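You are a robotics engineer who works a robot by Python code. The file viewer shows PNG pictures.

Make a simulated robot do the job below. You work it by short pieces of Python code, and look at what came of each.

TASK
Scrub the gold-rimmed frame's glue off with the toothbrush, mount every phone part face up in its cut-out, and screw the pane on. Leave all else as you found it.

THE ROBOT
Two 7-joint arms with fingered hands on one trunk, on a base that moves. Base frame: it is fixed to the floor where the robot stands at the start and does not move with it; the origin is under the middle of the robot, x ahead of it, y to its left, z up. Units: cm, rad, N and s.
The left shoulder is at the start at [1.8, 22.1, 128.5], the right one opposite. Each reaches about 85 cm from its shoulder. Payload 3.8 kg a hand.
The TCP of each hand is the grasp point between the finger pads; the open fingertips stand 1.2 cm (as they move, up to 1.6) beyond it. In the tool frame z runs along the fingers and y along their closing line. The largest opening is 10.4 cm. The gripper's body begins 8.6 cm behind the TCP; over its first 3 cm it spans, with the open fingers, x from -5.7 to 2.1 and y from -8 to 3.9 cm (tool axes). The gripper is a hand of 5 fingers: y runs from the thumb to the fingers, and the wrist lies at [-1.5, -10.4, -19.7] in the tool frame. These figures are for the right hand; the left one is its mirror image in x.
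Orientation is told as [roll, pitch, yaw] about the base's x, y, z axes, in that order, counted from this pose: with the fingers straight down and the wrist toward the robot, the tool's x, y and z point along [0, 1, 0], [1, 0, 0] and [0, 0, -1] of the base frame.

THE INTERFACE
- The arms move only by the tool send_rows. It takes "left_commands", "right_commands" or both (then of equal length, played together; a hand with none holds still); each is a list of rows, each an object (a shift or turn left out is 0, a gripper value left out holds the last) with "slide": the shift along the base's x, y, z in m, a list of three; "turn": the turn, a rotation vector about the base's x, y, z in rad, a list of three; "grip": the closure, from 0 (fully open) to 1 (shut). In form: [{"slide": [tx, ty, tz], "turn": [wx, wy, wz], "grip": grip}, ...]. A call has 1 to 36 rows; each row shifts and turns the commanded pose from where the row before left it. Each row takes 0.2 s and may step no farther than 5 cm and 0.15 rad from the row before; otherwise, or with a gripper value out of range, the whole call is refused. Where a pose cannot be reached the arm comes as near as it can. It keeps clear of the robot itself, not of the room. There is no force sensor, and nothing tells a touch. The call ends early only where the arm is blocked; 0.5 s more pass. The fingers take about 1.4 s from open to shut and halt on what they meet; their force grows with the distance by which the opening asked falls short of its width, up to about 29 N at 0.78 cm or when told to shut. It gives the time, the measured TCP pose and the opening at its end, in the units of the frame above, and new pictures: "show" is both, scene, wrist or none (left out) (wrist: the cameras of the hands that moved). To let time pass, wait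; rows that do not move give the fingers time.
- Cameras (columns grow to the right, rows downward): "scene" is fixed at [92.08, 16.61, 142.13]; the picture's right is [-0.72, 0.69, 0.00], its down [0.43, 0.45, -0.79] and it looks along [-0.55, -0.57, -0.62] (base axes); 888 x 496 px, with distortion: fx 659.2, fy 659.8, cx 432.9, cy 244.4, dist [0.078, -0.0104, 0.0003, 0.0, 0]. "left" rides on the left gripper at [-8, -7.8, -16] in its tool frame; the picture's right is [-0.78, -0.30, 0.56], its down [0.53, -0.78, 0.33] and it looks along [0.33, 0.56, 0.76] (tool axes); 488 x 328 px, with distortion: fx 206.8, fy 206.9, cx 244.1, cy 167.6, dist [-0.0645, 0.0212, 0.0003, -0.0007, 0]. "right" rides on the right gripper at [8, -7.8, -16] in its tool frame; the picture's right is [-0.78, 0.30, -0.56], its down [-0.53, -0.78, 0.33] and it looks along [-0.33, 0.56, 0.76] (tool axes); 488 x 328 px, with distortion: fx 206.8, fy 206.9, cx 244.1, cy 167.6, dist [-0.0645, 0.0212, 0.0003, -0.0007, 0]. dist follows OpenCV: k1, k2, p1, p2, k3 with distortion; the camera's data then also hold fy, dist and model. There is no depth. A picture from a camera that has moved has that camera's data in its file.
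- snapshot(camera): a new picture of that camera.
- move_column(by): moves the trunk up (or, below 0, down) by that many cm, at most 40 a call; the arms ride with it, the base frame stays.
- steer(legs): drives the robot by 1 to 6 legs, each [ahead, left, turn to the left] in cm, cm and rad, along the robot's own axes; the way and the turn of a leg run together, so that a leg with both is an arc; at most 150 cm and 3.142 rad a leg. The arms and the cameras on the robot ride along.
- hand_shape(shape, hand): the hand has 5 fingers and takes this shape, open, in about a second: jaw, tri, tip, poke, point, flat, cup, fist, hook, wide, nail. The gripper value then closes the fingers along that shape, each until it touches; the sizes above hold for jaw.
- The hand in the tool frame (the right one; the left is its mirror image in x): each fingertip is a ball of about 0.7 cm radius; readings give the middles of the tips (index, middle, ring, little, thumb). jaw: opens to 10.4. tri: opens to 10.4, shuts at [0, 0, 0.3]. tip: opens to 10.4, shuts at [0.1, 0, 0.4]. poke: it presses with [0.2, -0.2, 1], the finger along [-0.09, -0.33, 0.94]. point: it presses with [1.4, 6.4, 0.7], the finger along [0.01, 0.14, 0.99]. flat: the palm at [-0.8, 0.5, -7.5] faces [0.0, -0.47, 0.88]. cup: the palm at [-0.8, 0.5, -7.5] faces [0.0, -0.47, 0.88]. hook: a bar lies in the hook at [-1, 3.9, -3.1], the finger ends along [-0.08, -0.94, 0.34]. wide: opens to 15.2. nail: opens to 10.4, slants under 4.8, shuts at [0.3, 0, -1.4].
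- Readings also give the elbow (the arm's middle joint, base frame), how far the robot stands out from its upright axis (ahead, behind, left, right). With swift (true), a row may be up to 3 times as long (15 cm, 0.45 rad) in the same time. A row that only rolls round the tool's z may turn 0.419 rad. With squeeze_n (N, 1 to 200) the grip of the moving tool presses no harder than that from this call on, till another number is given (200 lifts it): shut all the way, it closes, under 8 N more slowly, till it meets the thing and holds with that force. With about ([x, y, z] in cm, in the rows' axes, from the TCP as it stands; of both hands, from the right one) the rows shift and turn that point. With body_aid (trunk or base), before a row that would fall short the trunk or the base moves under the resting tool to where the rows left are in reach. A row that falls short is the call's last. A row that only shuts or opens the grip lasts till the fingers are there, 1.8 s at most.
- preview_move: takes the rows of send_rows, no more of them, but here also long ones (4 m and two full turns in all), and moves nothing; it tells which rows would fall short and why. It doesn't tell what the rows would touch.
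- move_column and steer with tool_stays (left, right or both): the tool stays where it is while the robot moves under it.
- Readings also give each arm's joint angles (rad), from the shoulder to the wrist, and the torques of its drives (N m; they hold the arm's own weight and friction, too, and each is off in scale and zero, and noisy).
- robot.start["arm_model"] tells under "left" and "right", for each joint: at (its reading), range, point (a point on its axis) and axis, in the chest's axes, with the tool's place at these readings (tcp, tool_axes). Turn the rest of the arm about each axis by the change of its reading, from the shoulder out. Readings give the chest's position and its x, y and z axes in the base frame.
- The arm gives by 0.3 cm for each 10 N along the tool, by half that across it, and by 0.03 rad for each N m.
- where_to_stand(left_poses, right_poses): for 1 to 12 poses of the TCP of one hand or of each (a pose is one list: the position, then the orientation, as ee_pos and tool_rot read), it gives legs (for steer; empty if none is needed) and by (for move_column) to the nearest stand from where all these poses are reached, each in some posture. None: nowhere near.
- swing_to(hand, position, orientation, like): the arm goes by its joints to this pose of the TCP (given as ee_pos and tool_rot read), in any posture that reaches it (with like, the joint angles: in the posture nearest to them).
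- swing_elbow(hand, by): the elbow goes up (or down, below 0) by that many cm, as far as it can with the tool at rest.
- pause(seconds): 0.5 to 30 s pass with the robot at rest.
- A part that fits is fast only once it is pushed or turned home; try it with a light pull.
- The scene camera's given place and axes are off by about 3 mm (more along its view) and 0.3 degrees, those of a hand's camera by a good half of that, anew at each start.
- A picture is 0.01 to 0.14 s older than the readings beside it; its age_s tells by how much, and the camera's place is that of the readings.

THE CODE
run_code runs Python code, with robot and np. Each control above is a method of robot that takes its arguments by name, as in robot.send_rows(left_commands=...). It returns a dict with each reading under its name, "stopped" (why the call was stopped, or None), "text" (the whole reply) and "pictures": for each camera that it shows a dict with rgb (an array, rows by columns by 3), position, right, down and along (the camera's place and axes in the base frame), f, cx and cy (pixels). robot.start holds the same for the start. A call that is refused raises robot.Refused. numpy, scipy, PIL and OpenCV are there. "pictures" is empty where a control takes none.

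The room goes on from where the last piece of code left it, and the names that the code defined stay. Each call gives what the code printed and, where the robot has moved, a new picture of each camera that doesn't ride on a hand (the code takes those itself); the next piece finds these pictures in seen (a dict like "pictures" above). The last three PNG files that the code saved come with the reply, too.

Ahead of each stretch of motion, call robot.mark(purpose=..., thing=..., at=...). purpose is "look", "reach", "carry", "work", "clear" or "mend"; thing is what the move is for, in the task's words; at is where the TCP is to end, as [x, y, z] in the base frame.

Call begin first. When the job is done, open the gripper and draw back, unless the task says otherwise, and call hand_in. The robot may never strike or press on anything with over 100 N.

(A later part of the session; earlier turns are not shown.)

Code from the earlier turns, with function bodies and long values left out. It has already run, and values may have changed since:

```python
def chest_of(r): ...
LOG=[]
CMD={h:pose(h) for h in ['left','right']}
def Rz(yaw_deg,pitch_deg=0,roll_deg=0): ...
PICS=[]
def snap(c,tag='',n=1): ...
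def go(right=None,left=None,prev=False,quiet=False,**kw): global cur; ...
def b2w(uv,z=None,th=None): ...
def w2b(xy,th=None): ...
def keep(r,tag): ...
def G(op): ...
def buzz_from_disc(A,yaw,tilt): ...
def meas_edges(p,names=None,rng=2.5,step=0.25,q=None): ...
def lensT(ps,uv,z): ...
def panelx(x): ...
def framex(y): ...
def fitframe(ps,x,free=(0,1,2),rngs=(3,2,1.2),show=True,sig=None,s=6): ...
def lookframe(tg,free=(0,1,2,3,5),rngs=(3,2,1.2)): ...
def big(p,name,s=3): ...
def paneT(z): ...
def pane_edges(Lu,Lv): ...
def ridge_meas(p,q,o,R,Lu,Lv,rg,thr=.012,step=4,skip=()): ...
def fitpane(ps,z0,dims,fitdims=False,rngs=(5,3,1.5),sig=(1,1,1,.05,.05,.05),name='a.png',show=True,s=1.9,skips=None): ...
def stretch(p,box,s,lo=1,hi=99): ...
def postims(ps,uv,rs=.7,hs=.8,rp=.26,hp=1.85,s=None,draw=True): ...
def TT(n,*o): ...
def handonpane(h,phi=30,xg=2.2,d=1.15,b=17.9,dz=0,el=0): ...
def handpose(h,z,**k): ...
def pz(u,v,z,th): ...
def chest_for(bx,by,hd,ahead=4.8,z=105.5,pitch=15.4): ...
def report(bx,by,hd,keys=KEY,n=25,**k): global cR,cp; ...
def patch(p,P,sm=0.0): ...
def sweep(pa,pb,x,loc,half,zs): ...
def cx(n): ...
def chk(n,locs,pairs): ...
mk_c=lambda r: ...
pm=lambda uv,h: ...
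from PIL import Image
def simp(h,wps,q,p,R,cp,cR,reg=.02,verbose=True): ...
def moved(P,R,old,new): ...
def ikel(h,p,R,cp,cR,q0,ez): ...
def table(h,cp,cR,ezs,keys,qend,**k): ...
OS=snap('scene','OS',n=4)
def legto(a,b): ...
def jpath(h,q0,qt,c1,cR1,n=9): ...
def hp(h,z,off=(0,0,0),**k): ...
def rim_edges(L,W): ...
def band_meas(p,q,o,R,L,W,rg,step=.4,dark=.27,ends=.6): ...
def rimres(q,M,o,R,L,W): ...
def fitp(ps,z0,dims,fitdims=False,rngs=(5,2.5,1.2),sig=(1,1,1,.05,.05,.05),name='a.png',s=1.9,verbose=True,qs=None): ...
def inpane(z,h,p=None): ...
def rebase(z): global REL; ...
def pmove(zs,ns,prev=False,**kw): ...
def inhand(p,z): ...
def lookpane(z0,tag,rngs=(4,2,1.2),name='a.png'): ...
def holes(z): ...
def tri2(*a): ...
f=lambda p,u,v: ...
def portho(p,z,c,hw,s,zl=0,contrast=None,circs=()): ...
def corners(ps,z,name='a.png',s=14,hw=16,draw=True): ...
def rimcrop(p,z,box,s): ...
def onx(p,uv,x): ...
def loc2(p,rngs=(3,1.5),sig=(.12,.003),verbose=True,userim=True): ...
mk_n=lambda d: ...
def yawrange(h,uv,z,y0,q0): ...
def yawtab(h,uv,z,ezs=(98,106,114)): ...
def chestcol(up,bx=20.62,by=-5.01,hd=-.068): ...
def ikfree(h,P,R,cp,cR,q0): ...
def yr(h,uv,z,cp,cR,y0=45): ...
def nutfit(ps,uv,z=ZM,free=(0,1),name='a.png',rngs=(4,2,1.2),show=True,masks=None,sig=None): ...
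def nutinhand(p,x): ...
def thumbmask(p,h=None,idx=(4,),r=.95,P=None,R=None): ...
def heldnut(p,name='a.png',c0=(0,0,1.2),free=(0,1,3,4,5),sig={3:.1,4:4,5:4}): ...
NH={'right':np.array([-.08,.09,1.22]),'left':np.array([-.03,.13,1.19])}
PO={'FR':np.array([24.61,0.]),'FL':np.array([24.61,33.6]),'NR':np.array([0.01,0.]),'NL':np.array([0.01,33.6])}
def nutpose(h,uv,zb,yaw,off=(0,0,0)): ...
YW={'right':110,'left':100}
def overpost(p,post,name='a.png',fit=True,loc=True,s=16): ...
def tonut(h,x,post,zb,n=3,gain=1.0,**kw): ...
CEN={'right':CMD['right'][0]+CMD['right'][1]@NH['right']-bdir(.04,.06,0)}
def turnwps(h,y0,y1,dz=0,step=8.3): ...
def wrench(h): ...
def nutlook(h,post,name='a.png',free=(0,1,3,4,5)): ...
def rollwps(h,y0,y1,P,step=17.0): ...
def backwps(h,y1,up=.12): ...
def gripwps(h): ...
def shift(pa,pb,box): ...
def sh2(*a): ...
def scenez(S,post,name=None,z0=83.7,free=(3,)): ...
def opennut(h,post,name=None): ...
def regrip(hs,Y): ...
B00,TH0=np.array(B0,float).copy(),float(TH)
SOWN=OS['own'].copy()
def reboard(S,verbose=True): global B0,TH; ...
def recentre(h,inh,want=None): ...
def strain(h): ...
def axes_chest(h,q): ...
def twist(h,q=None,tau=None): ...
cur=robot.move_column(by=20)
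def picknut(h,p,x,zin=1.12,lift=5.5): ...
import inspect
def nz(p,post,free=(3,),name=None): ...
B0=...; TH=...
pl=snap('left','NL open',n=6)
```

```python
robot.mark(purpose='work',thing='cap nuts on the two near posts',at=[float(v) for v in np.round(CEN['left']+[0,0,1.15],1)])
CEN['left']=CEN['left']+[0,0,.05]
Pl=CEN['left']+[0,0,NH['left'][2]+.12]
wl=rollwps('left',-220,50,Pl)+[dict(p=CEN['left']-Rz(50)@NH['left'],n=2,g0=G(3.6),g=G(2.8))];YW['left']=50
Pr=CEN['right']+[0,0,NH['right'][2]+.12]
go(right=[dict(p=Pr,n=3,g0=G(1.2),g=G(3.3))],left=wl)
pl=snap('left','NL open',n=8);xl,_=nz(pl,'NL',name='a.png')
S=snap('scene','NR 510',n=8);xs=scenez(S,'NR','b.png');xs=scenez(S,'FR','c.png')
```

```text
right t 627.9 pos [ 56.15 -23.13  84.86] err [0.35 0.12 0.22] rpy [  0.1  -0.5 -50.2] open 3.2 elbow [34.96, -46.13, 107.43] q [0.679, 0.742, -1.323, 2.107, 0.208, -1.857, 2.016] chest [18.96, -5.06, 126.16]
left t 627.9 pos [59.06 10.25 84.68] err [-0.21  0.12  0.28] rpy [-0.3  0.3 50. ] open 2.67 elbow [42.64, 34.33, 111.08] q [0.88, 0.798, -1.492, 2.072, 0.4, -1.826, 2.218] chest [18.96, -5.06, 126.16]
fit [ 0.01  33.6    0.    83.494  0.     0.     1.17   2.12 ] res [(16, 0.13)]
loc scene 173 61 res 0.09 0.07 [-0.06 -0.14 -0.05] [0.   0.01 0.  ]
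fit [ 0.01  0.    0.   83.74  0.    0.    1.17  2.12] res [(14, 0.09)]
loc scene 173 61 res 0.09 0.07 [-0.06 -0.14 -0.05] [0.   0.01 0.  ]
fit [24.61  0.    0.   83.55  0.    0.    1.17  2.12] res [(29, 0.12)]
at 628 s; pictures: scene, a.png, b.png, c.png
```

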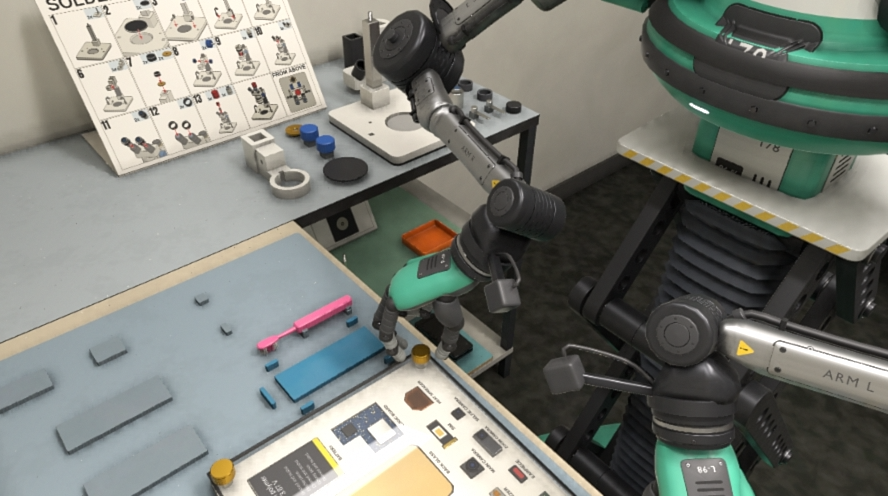

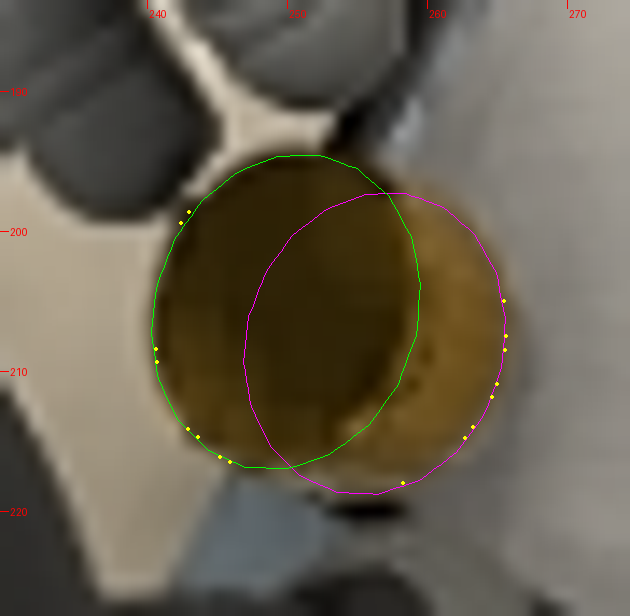

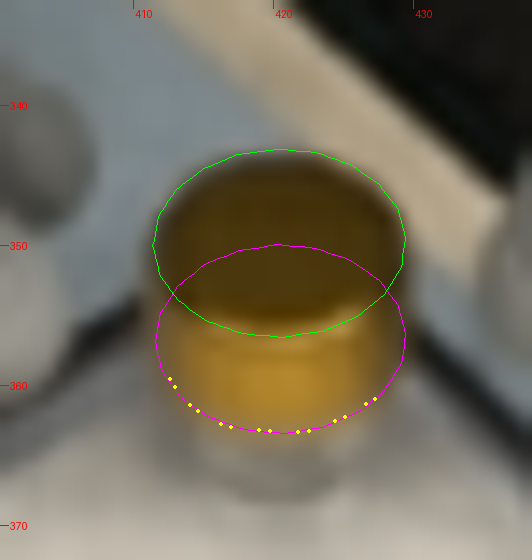

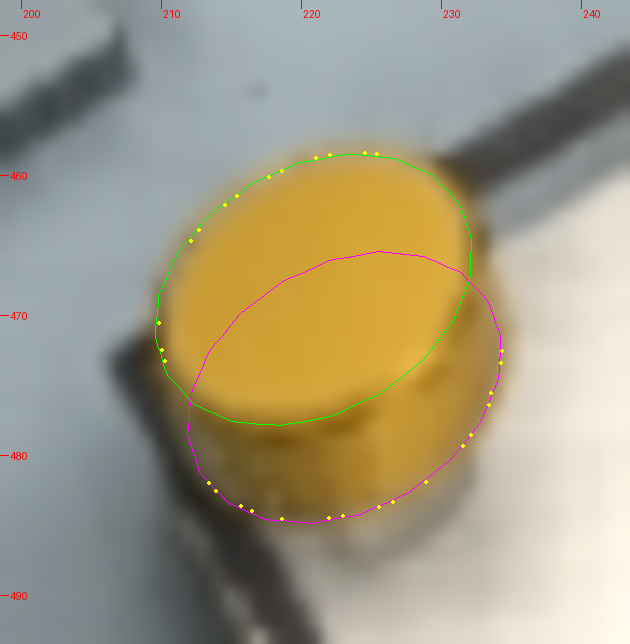

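```python
print([(i,p['tag'],p['t']) for i,p in enumerate(PICS) if i>372 and p['cam']=='scene'])
print(B00,np.degrees(TH0),B0,np.degrees(TH),SOWN,OS['own'])
print([(i,p['tag'],p['t']) for i,p in enumerate(PICS) if 372<i<412 and p['cam']!='scene'])
```

```text
[(375, 'FR 110deg', 420.3), (377, 'FR 215deg', 423.6), (380, 'FR 325deg', 433.8), (385, 'FR 540deg', 448.1), (389, 'FR 755deg', 460.2), (391, 'FR 970deg', 471.8), (396, 'FR 1185deg', 484.6), (398, 'FR open', 487.8), (401, 'FR snug', 492.3), (404, 'after FR', 493.8), (408, 'x', 498.3), (429, 's', 552.3), (437, 's', 568.7), (442, 's', 576.7), (447, 's', 582.2), (450, 's', 590.2), (455, 's', 602.9), (461, 's', 612.5), (467, 'NR 510', 627.9)]
[ 56.5 -23.2] -4.042000211540639 [ 55.971 -23.299] -5.494146979627464 [-0.034 -0.004 -0.004 -0.    -0.    -0.   ] [-0.034 -0.004 -0.004 -0.    -0.    -0.   ]
[(373, 'FR on3', 417.0), (374, 'FR turn', 420.3), (376, 'FR turn', 423.6), (378, 'FR turn', 424.6), (379, 'FR 215 open', 429.4), (381, 'FL low', 437.7), (382, 'FR 430', 437.7), (383, 'FR 430 open', 444.1), (384, 'FL turn', 444.1), (386, 'FL turn', 451.2), (387, 'FR open', 456.0), (388, 'FL open', 456.0), (390, 'FL turn', 463.3), (392, 'FL turn', 474.9), (393, 'FR 1075', 474.9), (394, 'FR open', 480.7), (395, 'FL open', 480.7), (397, 'FL turn', 487.8), (399, 'FR open', 487.8), (400, 'x', 487.8), (402, 'FL open', 492.3), (403, 'FR snug', 492.3), (405, 'after FR', 493.8), (406, 'FL open', 493.8), (407, 'FL 910', 498.3), (409, 'after FL', 501.2), (410, 'nutA', 506.8), (411, 'nutA held', 510.1)]
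at 628 s; pictures: none, as the robot has not moved
```

```python
b0,th0=B0.copy(),TH
ims=[]
for i in (375,377,380,385,389,391,396,398,401,404,408,429,461,467):
    S=dict(PICS[i])
    if i<=401: B0,TH=B00.copy(),TH0
    else: B0,TH=b0.copy(),th0
    S['own']=SOWN.copy();reboard(S,verbose=False)
    x=nutfit([S],PO['FR'],83.65,free=(3,),name='/tmp/y.bmp',show=True,rngs=(2.5,1.5,1))
    print('   ',i,S['tag'],np.round(B0-B00,2),'%.2f'%np.degrees(TH-TH0))
    ims.append(Image.open('/tmp/y.bmp').resize((370,370)).copy())
B0,TH=b0,th0
m=Image.new('RGB',(370*5,370*3))
for k,im in enumerate(ims): m.paste(im,(370*(k%5),370*(k//5)))
m.save('a.png')
```

```text
fit [24.61   0.     0.    83.785  0.     0.     1.17   2.12 ] res [(23, 0.1)]
    375 FR 110deg [ 0.   -0.01] -0.17
fit [24.61  0.    0.   83.65  0.    0.    1.17  2.12] res [(0, None)]
    377 FR 215deg [ 0.   -0.01] -0.17
fit [24.61   0.     0.    83.747  0.     0.     1.17   2.12 ] res [(23, 0.11)]
    380 FR 325deg [ 0.05 -0.01] -0.09
fit [24.61   0.     0.    83.677  0.     0.     1.17   2.12 ] res [(25, 0.1)]
    385 FR 540deg [ 0.05 -0.04] -0.10
fit [24.61   0.     0.    83.616  0.     0.     1.17   2.12 ] res [(25, 0.11)]
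    389 FR 755deg [ 0.04 -0.03] -0.13
fit [24.61   0.     0.    83.565  0.     0.     1.17   2.12 ] res [(21, 0.12)]
    391 FR 970deg [ 0.1  -0.03] -0.06
fit [24.61   0.     0.    83.535  0.     0.     1.17   2.12 ] res [(15, 0.11)]
    396 FR 1185deg [ 0.08 -0.12] -0.29
fit [24.61   0.     0.    83.553  0.     0.     1.17   2.12 ] res [(23, 0.11)]
    398 FR open [ 0.06 -0.15] -0.30
fit [24.61   0.     0.    83.441  0.     0.     1.17   2.12 ] res [(2, 0.04)]
    401 FR snug [-0.53 -0.1 ] -1.46
fit [24.61  0.    0.   83.56  0.    0.    1.17  2.12] res [(37, 0.11)]
    404 after FR [-0.53 -0.1 ] -1.46
fit [24.61   0.     0.    83.539  0.     0.     1.17   2.12 ] res [(28, 0.11)]
    408 x [-0.53 -0.1 ] -1.45
fit [24.61   0.     0.    83.557  0.     0.     1.17   2.12 ] res [(35, 0.11)]
    429 s [-0.54 -0.07] -1.50
fit [24.61   0.     0.    83.546  0.     0.     1.17   2.12 ] res [(32, 0.09)]
    461 s [-0.51 -0.1 ] -1.40
fit [24.61   0.     0.    83.563  0.     0.     1.17   2.12 ] res [(36, 0.11)]
    467 NR 510 [-0.51  0.  ] -1.47
at 628 s; pictures: a.png
```

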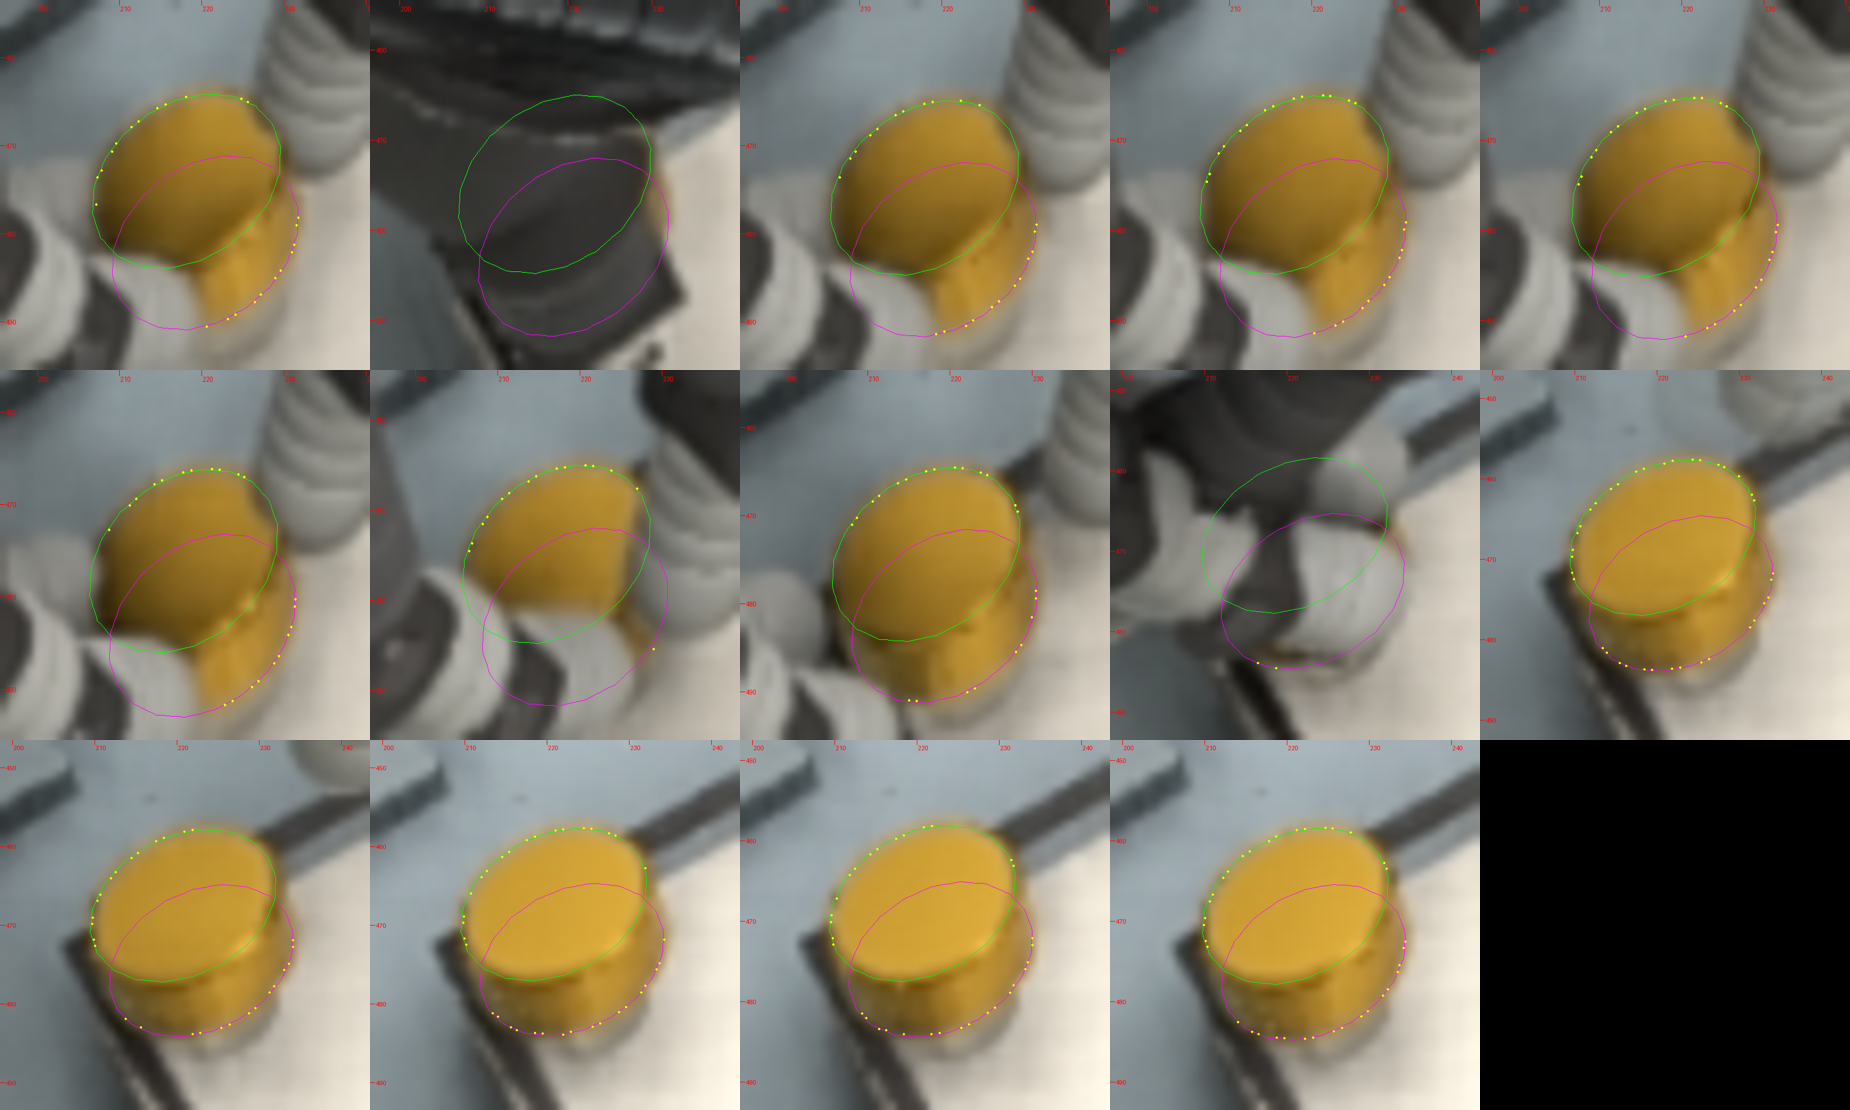

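```python
Pr=CEN['right']+[0,0,NH['right'][2]+.12]
CEN['right']=CEN['right']+[0,0,.02]
wr=rollwps('right',-50,205,Pr)+[dict(p=CEN['right']-Rz(205)@NH['right'],n=2,g0=G(3.3),g=G(2.4))];YW['right']=205
go(right=wr,left=[dict(n=len(wr)-1),dict(n=2,g0=G(2.8),g=G(2.4))])
xr,pr=opennut('right','NR','b.png');pl=snap('left','NL open',n=8);xl,pl=nz(pl,'NL',name='a.png');print(nutinhand(pl,xl),cur['left_fingertips'])
```

```text
right t 632.6 pos [ 55.98 -23.22  84.89] err [0.15 0.03 0.35] rpy [   0.1   -0.1 -155.4] open 2.5 elbow [46.79, -40.75, 118.7] q [1.379, 0.501, -1.887, 1.497, 1.714, -1.696, -2.62] chest [18.9, -5.12, 126.15]
left t 632.6 pos [59.05 10.25 84.68] err [-0.22  0.12  0.28] rpy [-0.3  0.3 50. ] open 2.32 elbow [42.64, 34.33, 111.08] q [0.878, 0.798, -1.492, 2.068, 0.398, -1.824, 2.218] chest [18.9, -5.12, 126.15]
loc right 50 18 res 0.06 0.15 [-0.05 -0.21 -0.02] [-0.16  0.01  0.07]
fit [ 0.01  0.    0.   83.74  0.    0.    1.17  2.12] res [(15, 0.1)]
  in hand [-0.09  0.01  1.18] ([13.19, 0.7, 6.47, 0.88, 0.37, -0.67, -0.01], [[0.86, 1.82, 0.41], [-0.9, 1.88, 0.35], [0.09, -2.06, 0.28]])
fit [ 0.01  33.6    0.    83.534  0.     0.     1.17   2.12 ] res [(16, 0.13)]
[0.01 0.17 1.27] [[-0.81, 1.88, 0.36], [0.93, 1.86, 0.44], [2.51, -0.73, -5.51], [3.65, -0.7, -6.12], [-0.05, -1.97, 0.2]]
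at 633 s; pictures: scene, b.png, a.png
```

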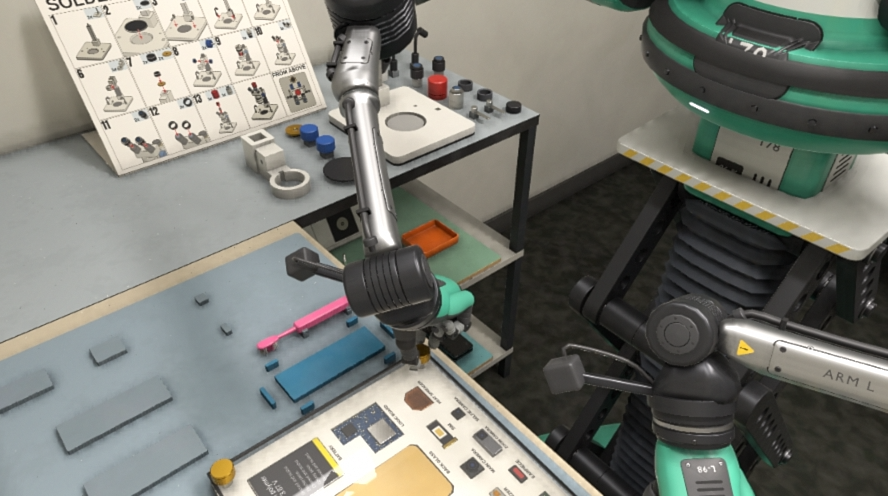

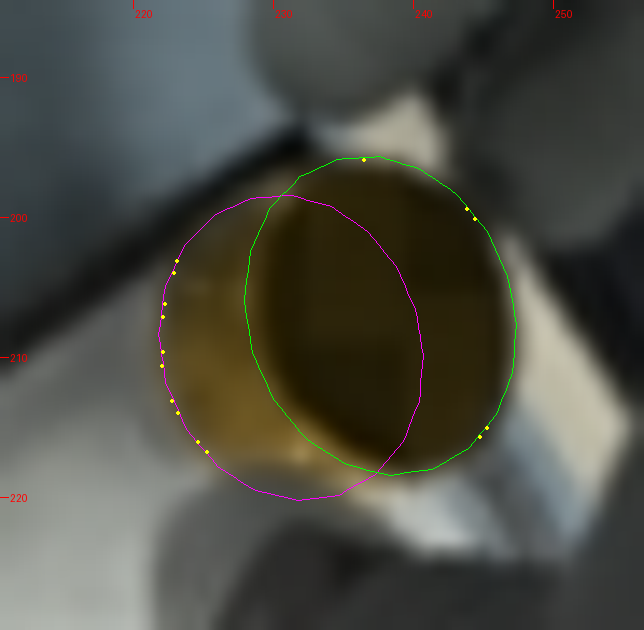

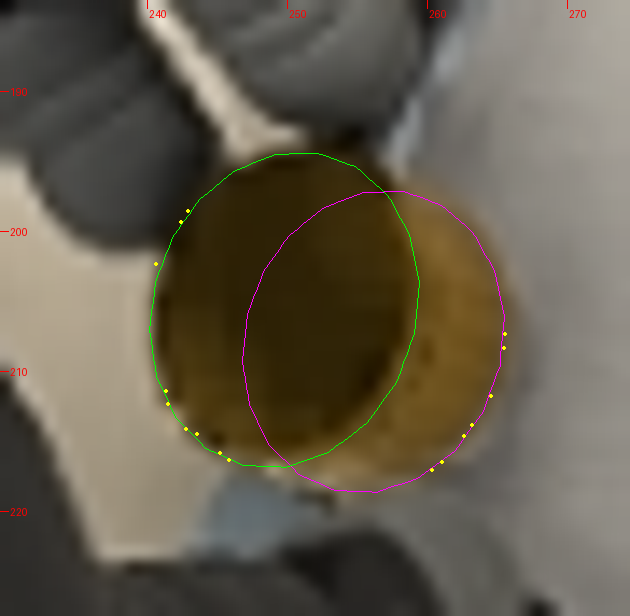

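```python
CEN['left']=CEN['left']+CMD['left'][1]@np.array([0,.05,.04])
CEN['right']=CEN['right']+CMD['right'][1]@np.array([-.04,0,0.02])
go(right=gripwps('right'),left=gripwps('left'),quiet=True)
for h in ('right','left'): print(h,twist(h),strain(h),cur[h+'_fingertips'])
wr=turnwps('right',205,-50,dz=-.06)
wl=[dict(n=4)]+turnwps('left',50,-100,dz=0,step=7)
go(right=wr,left=wl)
for h in ('right','left'): print(h,twist(h),strain(h),cur[h+'_fingertips'])
pl=snap('left','NL turn',n=4);xl,_=nz(pl,'NL',name='a.png')
S=snap('scene','NR 765',n=8);xs=scenez(S,'NR','b.png')
```

```text
right (-0.082, [-0.89, -0.33, 0.16]) {'dy': np.float64(-0.33), 'thx': np.float64(-0.09), 'tau': -0.07, 'open': 1.11, 'err': [0.15, 0.04, 0.33]} [[0.89, 1.01, 0.42], [-0.92, 1.34, 0.35], [-2.44, -0.63, -6.41], [-3.52, -0.82, -6.9], [-0.09, -1.45, 0.29]]
left (0.125, [-0.2, -0.15, 0.19]) {'dy': np.float64(-0.09), 'thx': np.float64(0.0), 'tau': -0.06, 'open': 1.09, 'err': [-0.2, 0.08, 0.28]} [[-0.93, 1.2, 0.38], [0.92, 1.29, 0.42], [2.48, -0.59, -6.44], [3.59, -0.71, -7.08], [0.0, -1.28, 0.29]]
right t 641.3 pos [ 56.19 -23.01  85.48] err [0.42 0.17 1.02] rpy [  1.   -0.4 -50.4] open 0.73 elbow [36.14, -46.29, 109.28] q [0.78, 0.757, -1.415, 2.117, 0.271, -1.843, 2.086] chest [18.99, -5.11, 126.13]
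left t 641.3 pos [59.55 10.26 84.86] err [ 0.15 -0.03  0.5 ] rpy [  0.6  -0.3 -99.9] open 0.4 elbow [41.89, 39.68, 120.94] q [1.368, 1.073, -1.901, 1.775, 2.056, -0.761, -1.36] chest [18.99, -5.11, 126.13]
right (-0.046, [-0.03, -0.59, 0.27]) {'dy': np.float64(-0.84), 'thx': np.float64(-0.23), 'tau': -0.14, 'open': 0.73, 'err': [0.42, 0.17, 1.02]} [[0.81, 0.5, 0.3], [-0.92, 1.34, 0.35], [-2.5, -0.45, -6.57], [-3.77, -0.49, -7.01], [-0.23, -1.02, 0.18]]
left (0.179, [-0.15, -0.58, 0.47]) {'dy': np.float64(1.04), 'thx': np.float64(0.39), 'tau': -0.03, 'open': 0.4, 'err': [0.15, -0.03, 0.5]} [[-1.11, 1.3, 0.51], [0.9, 0.26, 0.08], [2.46, -0.45, -6.56], [3.63, -0.52, -7.03], [0.39, -0.46, 0.13]]
fit [ 0.01  33.6    0.    83.551  0.     0.     1.17   2.12 ] res [(21, 0.09)]
loc scene 164 58 res 0.08 0.07 [ 0.34 -0.37 -0.03] [-0.02 -0.01 -0.52]
fit [ 0.01   0.     0.    83.674  0.     0.     1.17   2.12 ] res [(12, 0.12)]
at 641 s; pictures: scene, a.png, b.png
```

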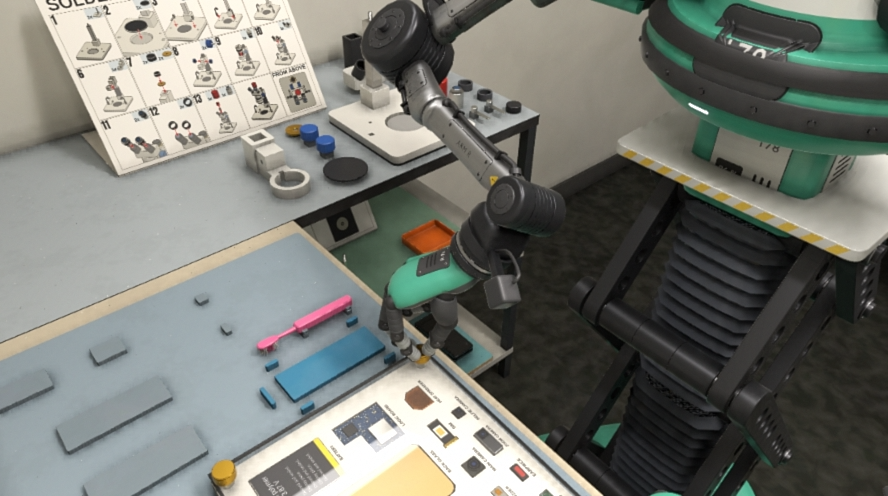

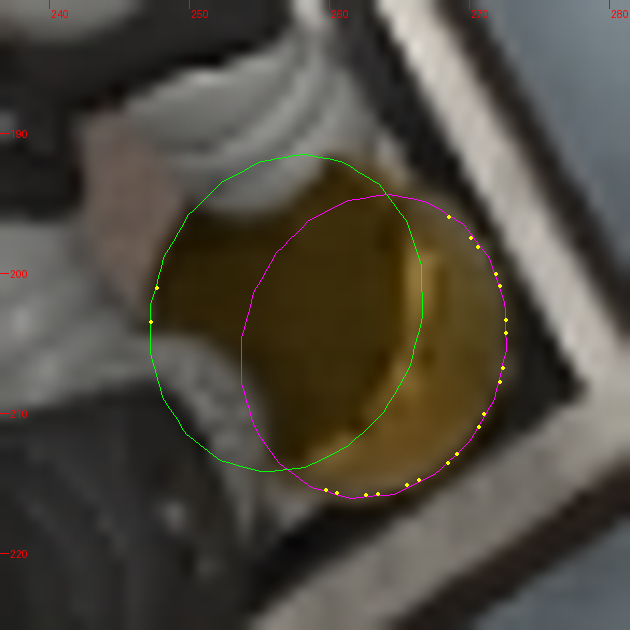

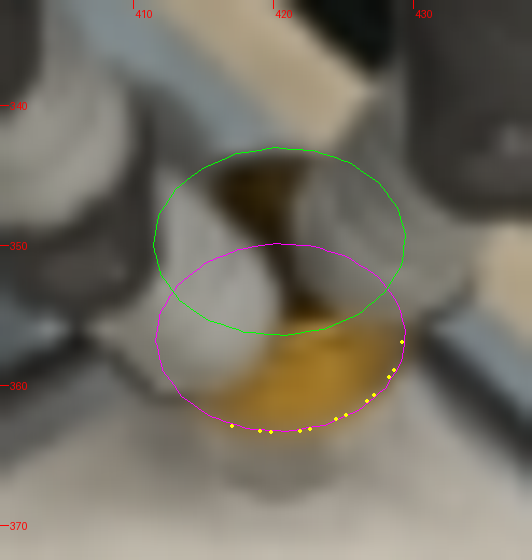

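```python
robot.mark(purpose='clear',thing='cap nuts on the two near posts',at=[float(v) for v in np.round(CMD['right'][0]+[0,0,.6],1)])
go(right=[dict(p=CMD['right'][0]+[0,0,.6],n=2,g0=G(.9),g=G(2.2)),dict(n=2,g0=G(2.2),g=G(3.6))],left=[dict(p=CMD['left'][0]+[0,0,.25],n=2,g0=G(.6),g=G(2.2)),dict(n=2,g0=G(2.2),g=G(3.8))])
S=snap('scene','NR 765 open',n=8);b0,th0=B0.copy(),TH;reboard(S);print(B0-b0,np.degrees(TH-th0))
xs=scenez(S,'NR','b.png');xs=scenez(S,'FR')
pl=snap('left','NL open',n=8);xl,pl=nz(pl,'NL',name='a.png');print(nutinhand(pl,xl),pl['own'])
pr=snap('right','NR open',n=8);xr,pr=nz(pr,'NR',name='c.png');print(nutinhand(pr,xr),pr['own'])
```

```text
right t 642.8 pos [ 56.   -23.06  85.59] err [0.23 0.12 0.53] rpy [  0.5  -0.5 -50.4] open 3.57 elbow [36.06, -46.42, 108.93] q [0.778, 0.757, -1.414, 2.121, 0.274, -1.855, 2.08] chest [18.96, -5.08, 126.13]
left t 642.8 pos [59.25 10.49 84.85] err [-0.15  0.2   0.24] rpy [  -0.3    0.3 -100.1] open 3.68 elbow [41.62, 39.97, 121.21] q [1.372, 1.075, -1.902, 1.777, 2.049, -0.777, -1.347] chest [18.96, -5.08, 126.13]
board 165 60 res 0.08 shift [-0.56 -0.07] turn deg -0.90
[-0.029  0.033] 0.5565956170713846
loc scene 163 63 res 0.08 0.06 [-0.04 -0.04 -0.04] [ 0.    0.   -0.01]
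fit [ 0.01   0.     0.    83.688  0.     0.     1.17   2.12 ] res [(21, 0.13)]
loc scene 163 63 res 0.08 0.06 [-0.04 -0.04 -0.04] [ 0.    0.   -0.01]
fit [24.61   0.     0.    83.541  0.     0.     1.17   2.12 ] res [(26, 0.11)]
fit [ 0.01  33.6    0.    83.618  0.     0.     1.17   2.12 ] res [(29, 0.11)]
[-0.32  0.28  1.39] [-0.131 -0.085  0.104  0.001  0.     0.   ]
fit [ 0.01   0.     0.    83.691  0.     0.     1.17   2.12 ] res [(22, 0.12)]
[-0.24  0.    1.86] [-0.021 -0.09   0.087 -0.     0.004  0.001]
at 643 s; pictures: scene, b.png, a.png, c.png
```

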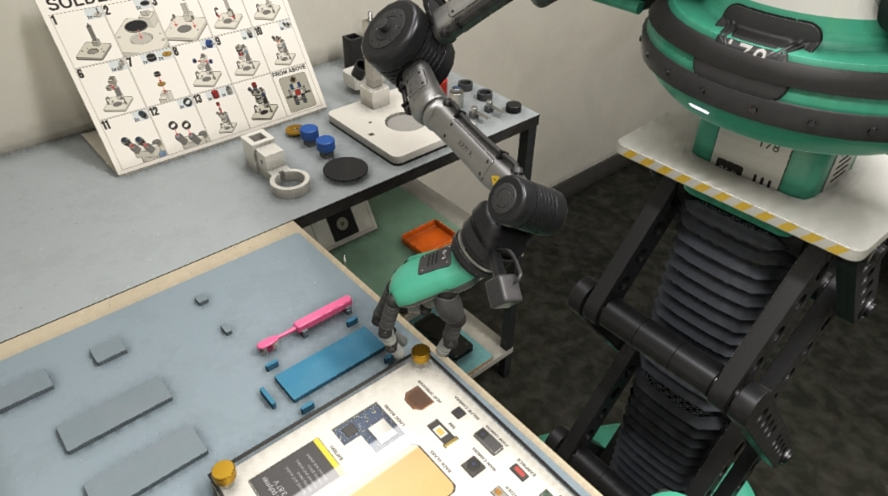

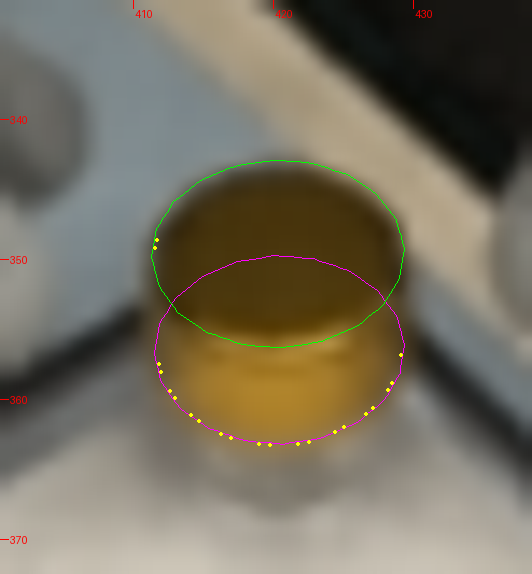

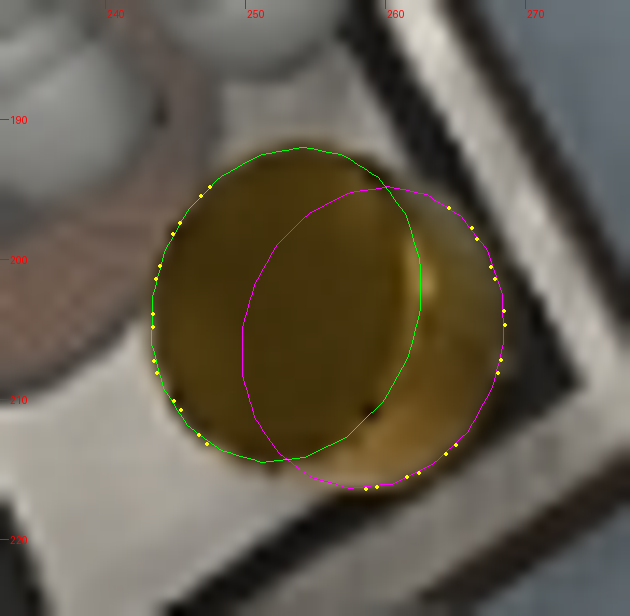

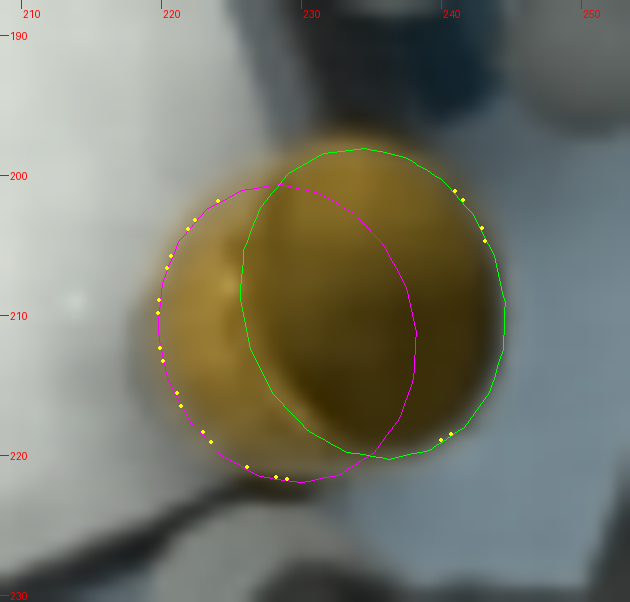

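```python
print(w2b(CEN['right']),CEN['right'])
NH['left']=np.array([-.02,.08,1.15])
CEN['right']=np.r_[b2w(PO['NR'],0)[:2]+[-.15,-.03],83.69-.33]
Pr=CEN['right']+[0,0,NH['right'][2]+.2]
wr=rollwps('right',-50,205,Pr)+[dict(p=CEN['right']-Rz(205)@NH['right'],n=2,g0=G(3.6),g=G(2.6))];YW['right']=205
P0=CMD['left'][0].copy();hF=nutpose('left',PO['FL'],83.6,100,off=(0,0,1.6))
P1=P0+[0,0,2.5]
wl=[dict(p=P1,n=2)]+[dict(p=P1+(hF['p']+[0,0,1.2]-P1)*s+[0,0,1*np.sin(np.pi*s)],R=Rz(-100+200*s),n=6) for s in (.25,.5,.75,1)]+[dict(p=hF['p'],n=2)]
ql,_=simp('left',wl,np.array(cur['left_joint angles']),*CMD['left'],*chest_of(cur))
r=go(right=wr,left=wl,prev=True)
```

```text
[-0.168  0.041] [ 55.779 -23.211  83.306]
left [ 0.6 33.7] 87.1 [ 1.41  1.1  -1.89  1.82  2.05 -0.81 -1.31] e 0.00 margin 0.67 elbow [ 41.  40. 122.] wrist [ 3. 44.] 107
left [ 6.6 33.7] 87.9 [ 1.46  1.13 -1.95  1.95  1.19 -0.48  0.17] e 0.00 margin 0.57 elbow [ 41.  41. 123.] wrist [ 0. 42.] 108
left [12.6 33.6] 88.3 [ 1.27  0.93 -1.7   1.9   0.56 -1.05  1.38] e 0.00 margin 0.55 elbow [ 44.  37. 119.] wrist [ 2. 34.] 108
left [18.6 33.6] 88.1 [ 1.23  0.52 -1.56  1.43  0.65 -1.57  1.95] e 0.00 margin 0.43 elbow [ 50.  27. 116.] wrist [11. 26.] 108
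left [24.6 33.5] 87.6 [ 1.28 -0.13 -1.31  0.19  0.67 -1.61  2.2 ] e 1.82 margin 0.16 elbow [ 51.   8. 117.] wrist [23. 24.] 108
left [24.6 33.5] 86.4 [ 1.26 -0.13 -1.29  0.19  0.64 -1.59  2.2 ] e 2.06 margin 0.16 elbow [ 51.   8. 117.] wrist [23. 24.] 107
preview 28 left hand would fall short: row 26, 27, 28 (row 26: the arm is stretched; short by 1.1 cm and 0.14 rad; the last pose is in reach with the trunk moved by -15.0 cm; with body_aid the robot looks for a place from which the rows are in reach)
left fingertips at the last pose, as now bent (base frame): [[83.7, 10.7, 86.3], [82.0, 10.4, 86.2], [80.9, 6.9, 92.1], [79.8, 6.6, 92.8], [83.7, 5.4, 86.4]]
right fingertips at the last pose, as now bent (base frame): [[54.1, -25.0, 84.6], [53.4, -23.4, 84.5], [55.6, -20.6, 90.4], [55.3, -19.5, 91.1], [58.3, -22.1, 84.6]]
at 643 s; pictures: scene
```

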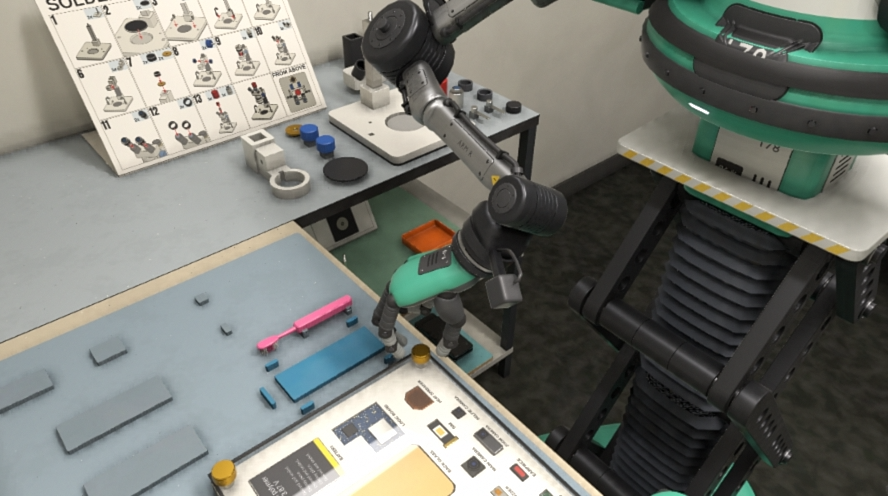

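```python
Pn=b2w(PO['FL'],84.5)
q=np.array([1.23,.52,-1.56,1.43,.65,-1.57,1.95])
_=simp('left',[dict(p=Pn,R=Rz(y)) for y in (60,70,80,60,0,-40,-70,-85,-95,-105)],q,b2w([18.6,33.6],88),Rz(50),*chest_of(cur))
Pn=b2w(PO['FR'],84.5)
_=simp('right',[dict(p=Pn,R=Rz(y)) for y in (0,40,70,85,95,40,0,-40,-70,-85)],np.array(cur['right_joint angles']),*CMD['right'],*chest_of(cur))
```

```text
left [24.6 33.6] 84.5 [ 1.21  0.21 -1.54  0.83  0.67 -1.45  1.91] e 0.00 margin 0.48 elbow [ 52.  18. 115.] wrist [19. 25.] 104
left [24.6 33.6] 84.5 [ 1.22  0.1  -1.51  0.63  0.69 -1.49  1.97] e 0.00 margin 0.50 elbow [ 52.  15. 115.] wrist [20. 24.] 104
left [24.6 33.6] 84.5 [ 1.24 -0.14 -1.47  0.19  0.71 -1.44  1.96] e 0.17 margin 0.16 elbow [ 51.   8. 116.] wrist [22. 23.] 104
left [24.6 33.6] 84.5 [ 1.21  0.21 -1.53  0.83  0.67 -1.45  1.9 ] e 0.00 margin 0.45 elbow [ 52.  18. 115.] wrist [19. 25.] 104
left [24.6 33.6] 84.5 [ 1.25  0.6  -1.65  1.26  0.74 -0.82  1.13] e 0.00 margin 0.62 elbow [ 49.  29. 116.] wrist [14. 34.] 104
left [24.6 33.6] 84.5 [ 1.21  0.63 -1.56  1.08  1.53 -0.59 -0.24] e 0.00 margin 0.88 elbow [ 49.  30. 116.] wrist [17. 41.] 104
left [24.6 33.6] 84.5 [ 1.16  0.42 -1.31  0.63  1.9  -0.97 -1.23] e 0.00 margin 0.60 elbow [ 50.  24. 114.] wrist [22. 44.] 104
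left [24.6 33.6] 84.5 [ 1.23  0.19 -1.24  0.19  1.93 -1.2  -1.66] e 0.72 margin 0.16 elbow [ 52.  18. 116.] wrist [23. 44.] 104
left [24.6 33.6] 84.5 [ 1.23  0.18 -1.17  0.19  1.85 -1.27 -1.79] e 1.86 margin 0.16 elbow [ 52.  17. 116.] wrist [23. 44.] 105
left [24.6 33.6] 84.5 [ 1.23  0.17 -1.11  0.19  1.75 -1.34 -1.92] e 2.95 margin 0.16 elbow [ 52.  17. 116.] wrist [24. 43.] 105
right [24.6  0. ] 84.5 [ 1.1   0.6  -1.42  1.28  0.7  -0.83  0.88] e 0.00 margin 0.30 elbow [ 43. -43. 114.] wrist [14. -2.] 104
right [24.6  0. ] 84.5 [ 1.09  0.58 -1.32  1.04  1.5  -0.71 -0.47] e 0.00 margin 0.98 elbow [ 43. -43. 114.] wrist [18. -8.] 104
right [24.6  0. ] 84.5 [ 1.14  0.32 -1.16  0.51  1.79 -1.1  -1.38] e 0.00 margin 0.47 elbow [ 47. -36. 114.] wrist [ 23. -10.] 104
right [24.6  0. ] 84.5 [ 1.22  0.16 -1.14  0.19  1.81 -1.26 -1.74] e 1.22 margin 0.16 elbow [ 49. -31. 116.] wrist [ 24. -10.] 105
right [24.6  0. ] 84.5 [ 1.23  0.15 -1.11  0.19  1.76 -1.32 -1.87] e 2.33 margin 0.16 elbow [ 49. -31. 116.] wrist [ 25. -10.] 105
right [24.6  0. ] 84.5 [ 1.26  0.08 -2.21  0.05  2.84 -0.95 -1.14] e 3.92 margin 0.02 elbow [ 48. -29. 114.] wrist [24. -9.] 104
right [24.6  0. ] 84.5 [ 1.28 -0.05 -2.55  0.05  2.53 -0.78 -0.01] e 6.88 margin 0.02 elbow [ 48. -26. 114.] wrist [24. -2.] 104
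right [24.6  0. ] 84.5 [ 1.26 -0.21 -2.55  0.05  1.83 -1.03  1.2 ] e 6.95 margin 0.02 elbow [ 48. -22. 114.] wrist [22.  8.] 104
right [24.6  0. ] 84.5 [ 1.26 -0.25 -2.55  0.05  1.75 -1.26  1.71] e 4.45 margin 0.02 elbow [ 47. -20. 114.] wrist [21. 10.] 104
right [24.6  0. ] 84.5 [ 1.27 -0.25 -2.55  0.05  1.79 -1.36  1.91] e 1.03 margin 0.02 elbow [ 47. -20. 114.] wrist [22. 10.] 104
at 643 s; pictures: none, as the robot has not moved
```

```python
hF=nutpose('left',PO['FL'],83.6,65,off=(0,0,1.5))
wl=[dict(p=P1,n=2)]+[dict(p=P1+(hF['p']+[0,0,1.2]-P1)*s+[0,0,1*np.sin(np.pi*s)],R=Rz(-100+165*s),n=5) for s in (.25,.5,.75,1)]+[dict(p=hF['p'],n=2)]
r=go(right=wr,left=wl,prev=True)
if 'every row' in r['text']:
    robot.mark(purpose='reach',thing='cap nut on the far left post',at=[float(v) for v in np.round(hF['p'],1)])
    go(right=wr,left=wl);YW['left']=65
    pl=snap('left','FL hover',n=8);xl,pl=nz(pl,'FL',name='a.png');print(nutinhand(pl,xl),pl['own'])
    xr,pr=opennut('right','NR','b.png')
```

```text
preview 24 every row is in reach
left fingertips at the last pose, as now bent (base frame): [[85.2, 10.2, 86.2], [83.7, 10.9, 86.2], [80.7, 8.7, 92.1], [79.7, 9.0, 92.8], [82.1, 5.8, 86.3]]
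right fingertips at the last pose, as now bent (base frame): [[54.1, -25.0, 84.6], [53.4, -23.4, 84.5], [55.6, -20.6, 90.4], [55.3, -19.5, 91.1], [58.3, -22.1, 84.6]]
Traceback (most recent call last):
  File "code408", line 6, in <module>
    go(right=wr,left=wl);YW['left']=65
    ~~^^^^^^^^^^^^^^^^^^
  File "code10", line 13, in go
    r=robot.send_rows(**{h+'_commands':v[i:i+36] for h,v in rows.items()},**kw)
Refused: row 1 steps farther than a row can; nothing moved
at 643 s; pictures: scene
```

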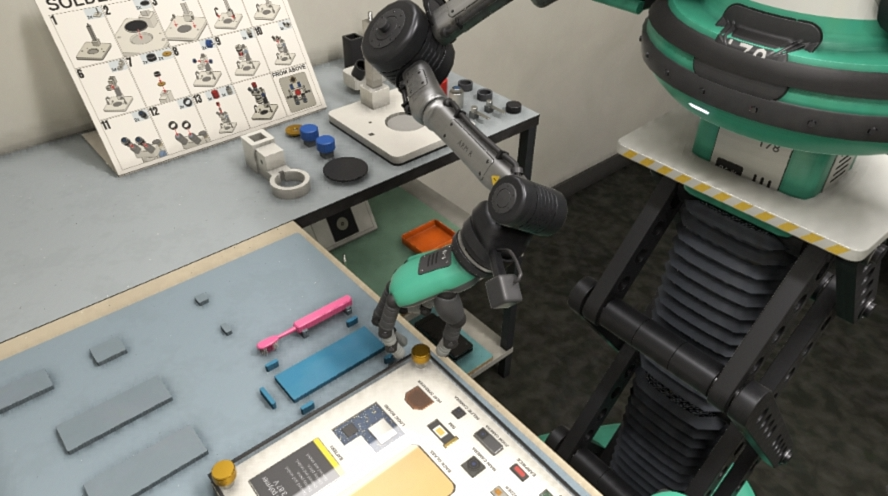

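```python
wr=[dict(p=Pr,n=1)]+wr
go(right=wr,left=wl);YW['left']=65
pl=snap('left','FL hover',n=8);xl,pl=nz(pl,'FL',name='a.png');print(nutinhand(pl,xl),pl['own'])
xr,pr=opennut('right','NR','b.png')
```

```text
right t 648.2 pos [ 56.06 -23.1   84.97] err [0.22 0.2  0.46] rpy [   0.2   -0.1 -155.4] open 2.55 elbow [47.06, -40.21, 120.76] q [1.443, 0.476, -1.976, 1.496, 1.778, -1.644, -2.63] chest [18.95, -5.07, 126.24]
left t 648.2 pos [83.23  8.15 86.52] err [-0.07  0.12  0.27] rpy [-0.2 -0.1 65.1] open 3.7 elbow [51.86, 18.15, 116.3] q [1.271, 0.208, -1.593, 0.831, 0.764, -1.503, 1.979] chest [18.95, -5.07, 126.24]
fit [24.61  33.6    0.    83.548  0.     0.     1.17   2.12 ] res [(15, 0.04)]
[-0.11  0.02  3.11] [-0.041  0.084  0.145  0.001  0.     0.001]
loc right 50 15 res 0.07 0.29 [ 0.02 -0.12  0.09] [0.02 0.03 0.16]
fit [ 0.01   0.     0.    83.647  0.     0.     1.17   2.12 ] res [(17, 0.12)]
  in hand [-0.04  0.12  1.32] ([13.44, -0.1, 6.37, 0.34, 0.35, -0.71, -0.03], [[0.86, 1.93, 0.42], [-0.93, 1.94, 0.39], [0.0, -2.14, 0.24]])
at 648 s; pictures: scene, a.png, b.png
```

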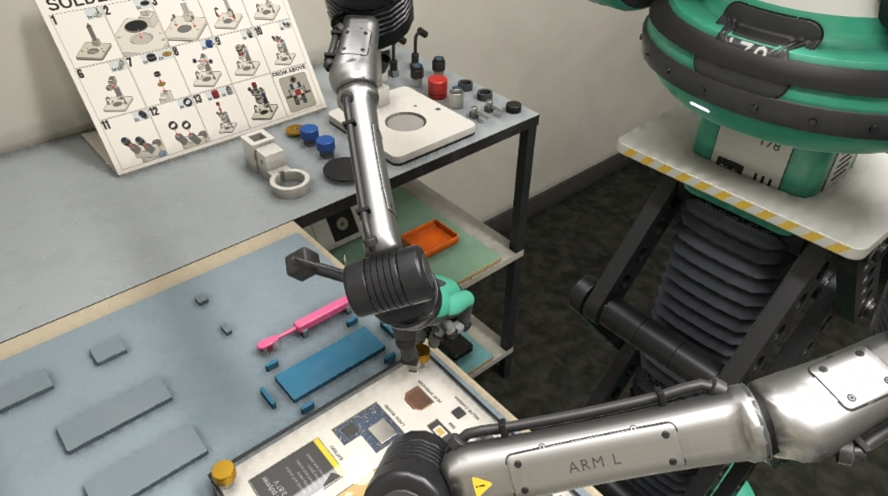

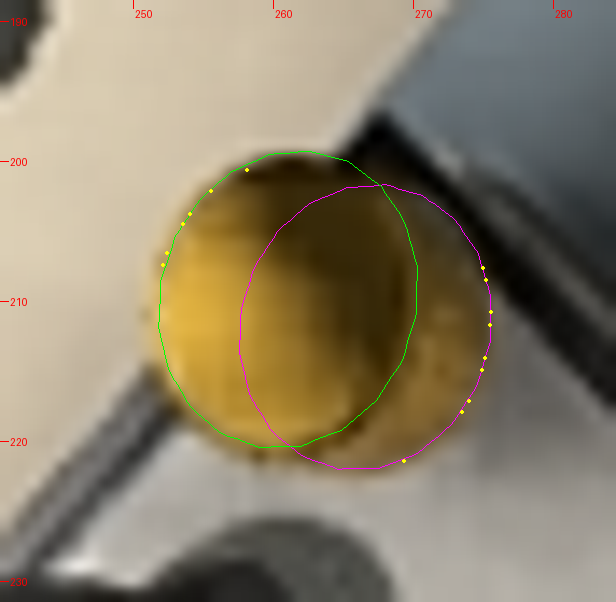

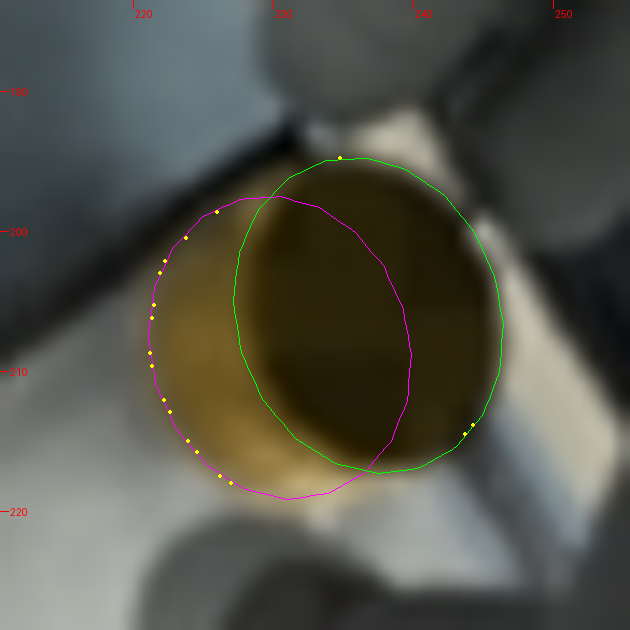

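```python
inh=nutinhand(pl,xl);P1=CMD['left'][0].copy();dL=CMD['left'][1]@(inh-[-.02,.08,1.22])
CEN['right']=CEN['right']+CMD['right'][1]@np.array([-.02,.06,.14])
go(left=[dict(p=P1+dL*[1,1,.5],n=2),dict(p=P1+dL,n=3,g0=G(3.7),g=G(2.6))],right=[dict(p=CEN['right']-Rz(205)@NH['right'],n=2)])
CEN['left']=CMD['left'][0]+CMD['left'][1]@NH['left']
pl=snap('left','FL open',n=8);xl,pl=nz(pl,'FL',name='a.png');print(nutinhand(pl,xl),pl['own'],cur['left_fingertips']);FLREF=pl
pr=snap('right','NR open',n=8);xr,pr=nz(pr,'NR',name='b.png');print(nutinhand(pr,xr),pr['own'],cur['right_fingertips'])
```

```text
right t 649.7 pos [ 56.02 -23.25  84.87] err [0.24 0.06 0.5 ] rpy [   0.2   -0.1 -155.4] open 2.55 elbow [47.11, -40.32, 120.43] q [1.442, 0.478, -1.976, 1.496, 1.777, -1.642, -2.632] chest [18.94, -5.06, 126.24]
left t 649.7 pos [83.34  8.17 84.68] err [-0.02  0.24  0.32] rpy [-0.2 -0.1 65.1] open 2.73 elbow [51.65, 16.52, 115.75] q [1.241, 0.166, -1.595, 0.749, 0.749, -1.457, 1.969] chest [18.94, -5.06, 126.24]
fit [24.61  33.6    0.    83.596  0.     0.     1.17   2.12 ] res [(15, 0.09)]
[-0.    0.07  1.13] [-0.168  0.003  0.087  0.     0.001 -0.   ] [[-0.96, 1.95, 0.46], [0.93, 1.9, 0.5], [2.46, -0.64, -5.52], [3.69, -0.78, -6.19], [-0.04, -1.95, 0.31]]
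fit [ 0.01   0.     0.    83.665  0.     0.     1.17   2.12 ] res [(14, 0.12)]
[-0.08  0.05  1.17] [ 0.04  -0.077  0.019  0.     0.     0.002] [[0.86, 1.93, 0.42], [-0.93, 1.94, 0.39], [-2.54, -0.71, -5.45], [-3.6, -0.76, -6.13], [0.0, -2.14, 0.24]]
at 650 s; pictures: scene, a.png, b.png
```

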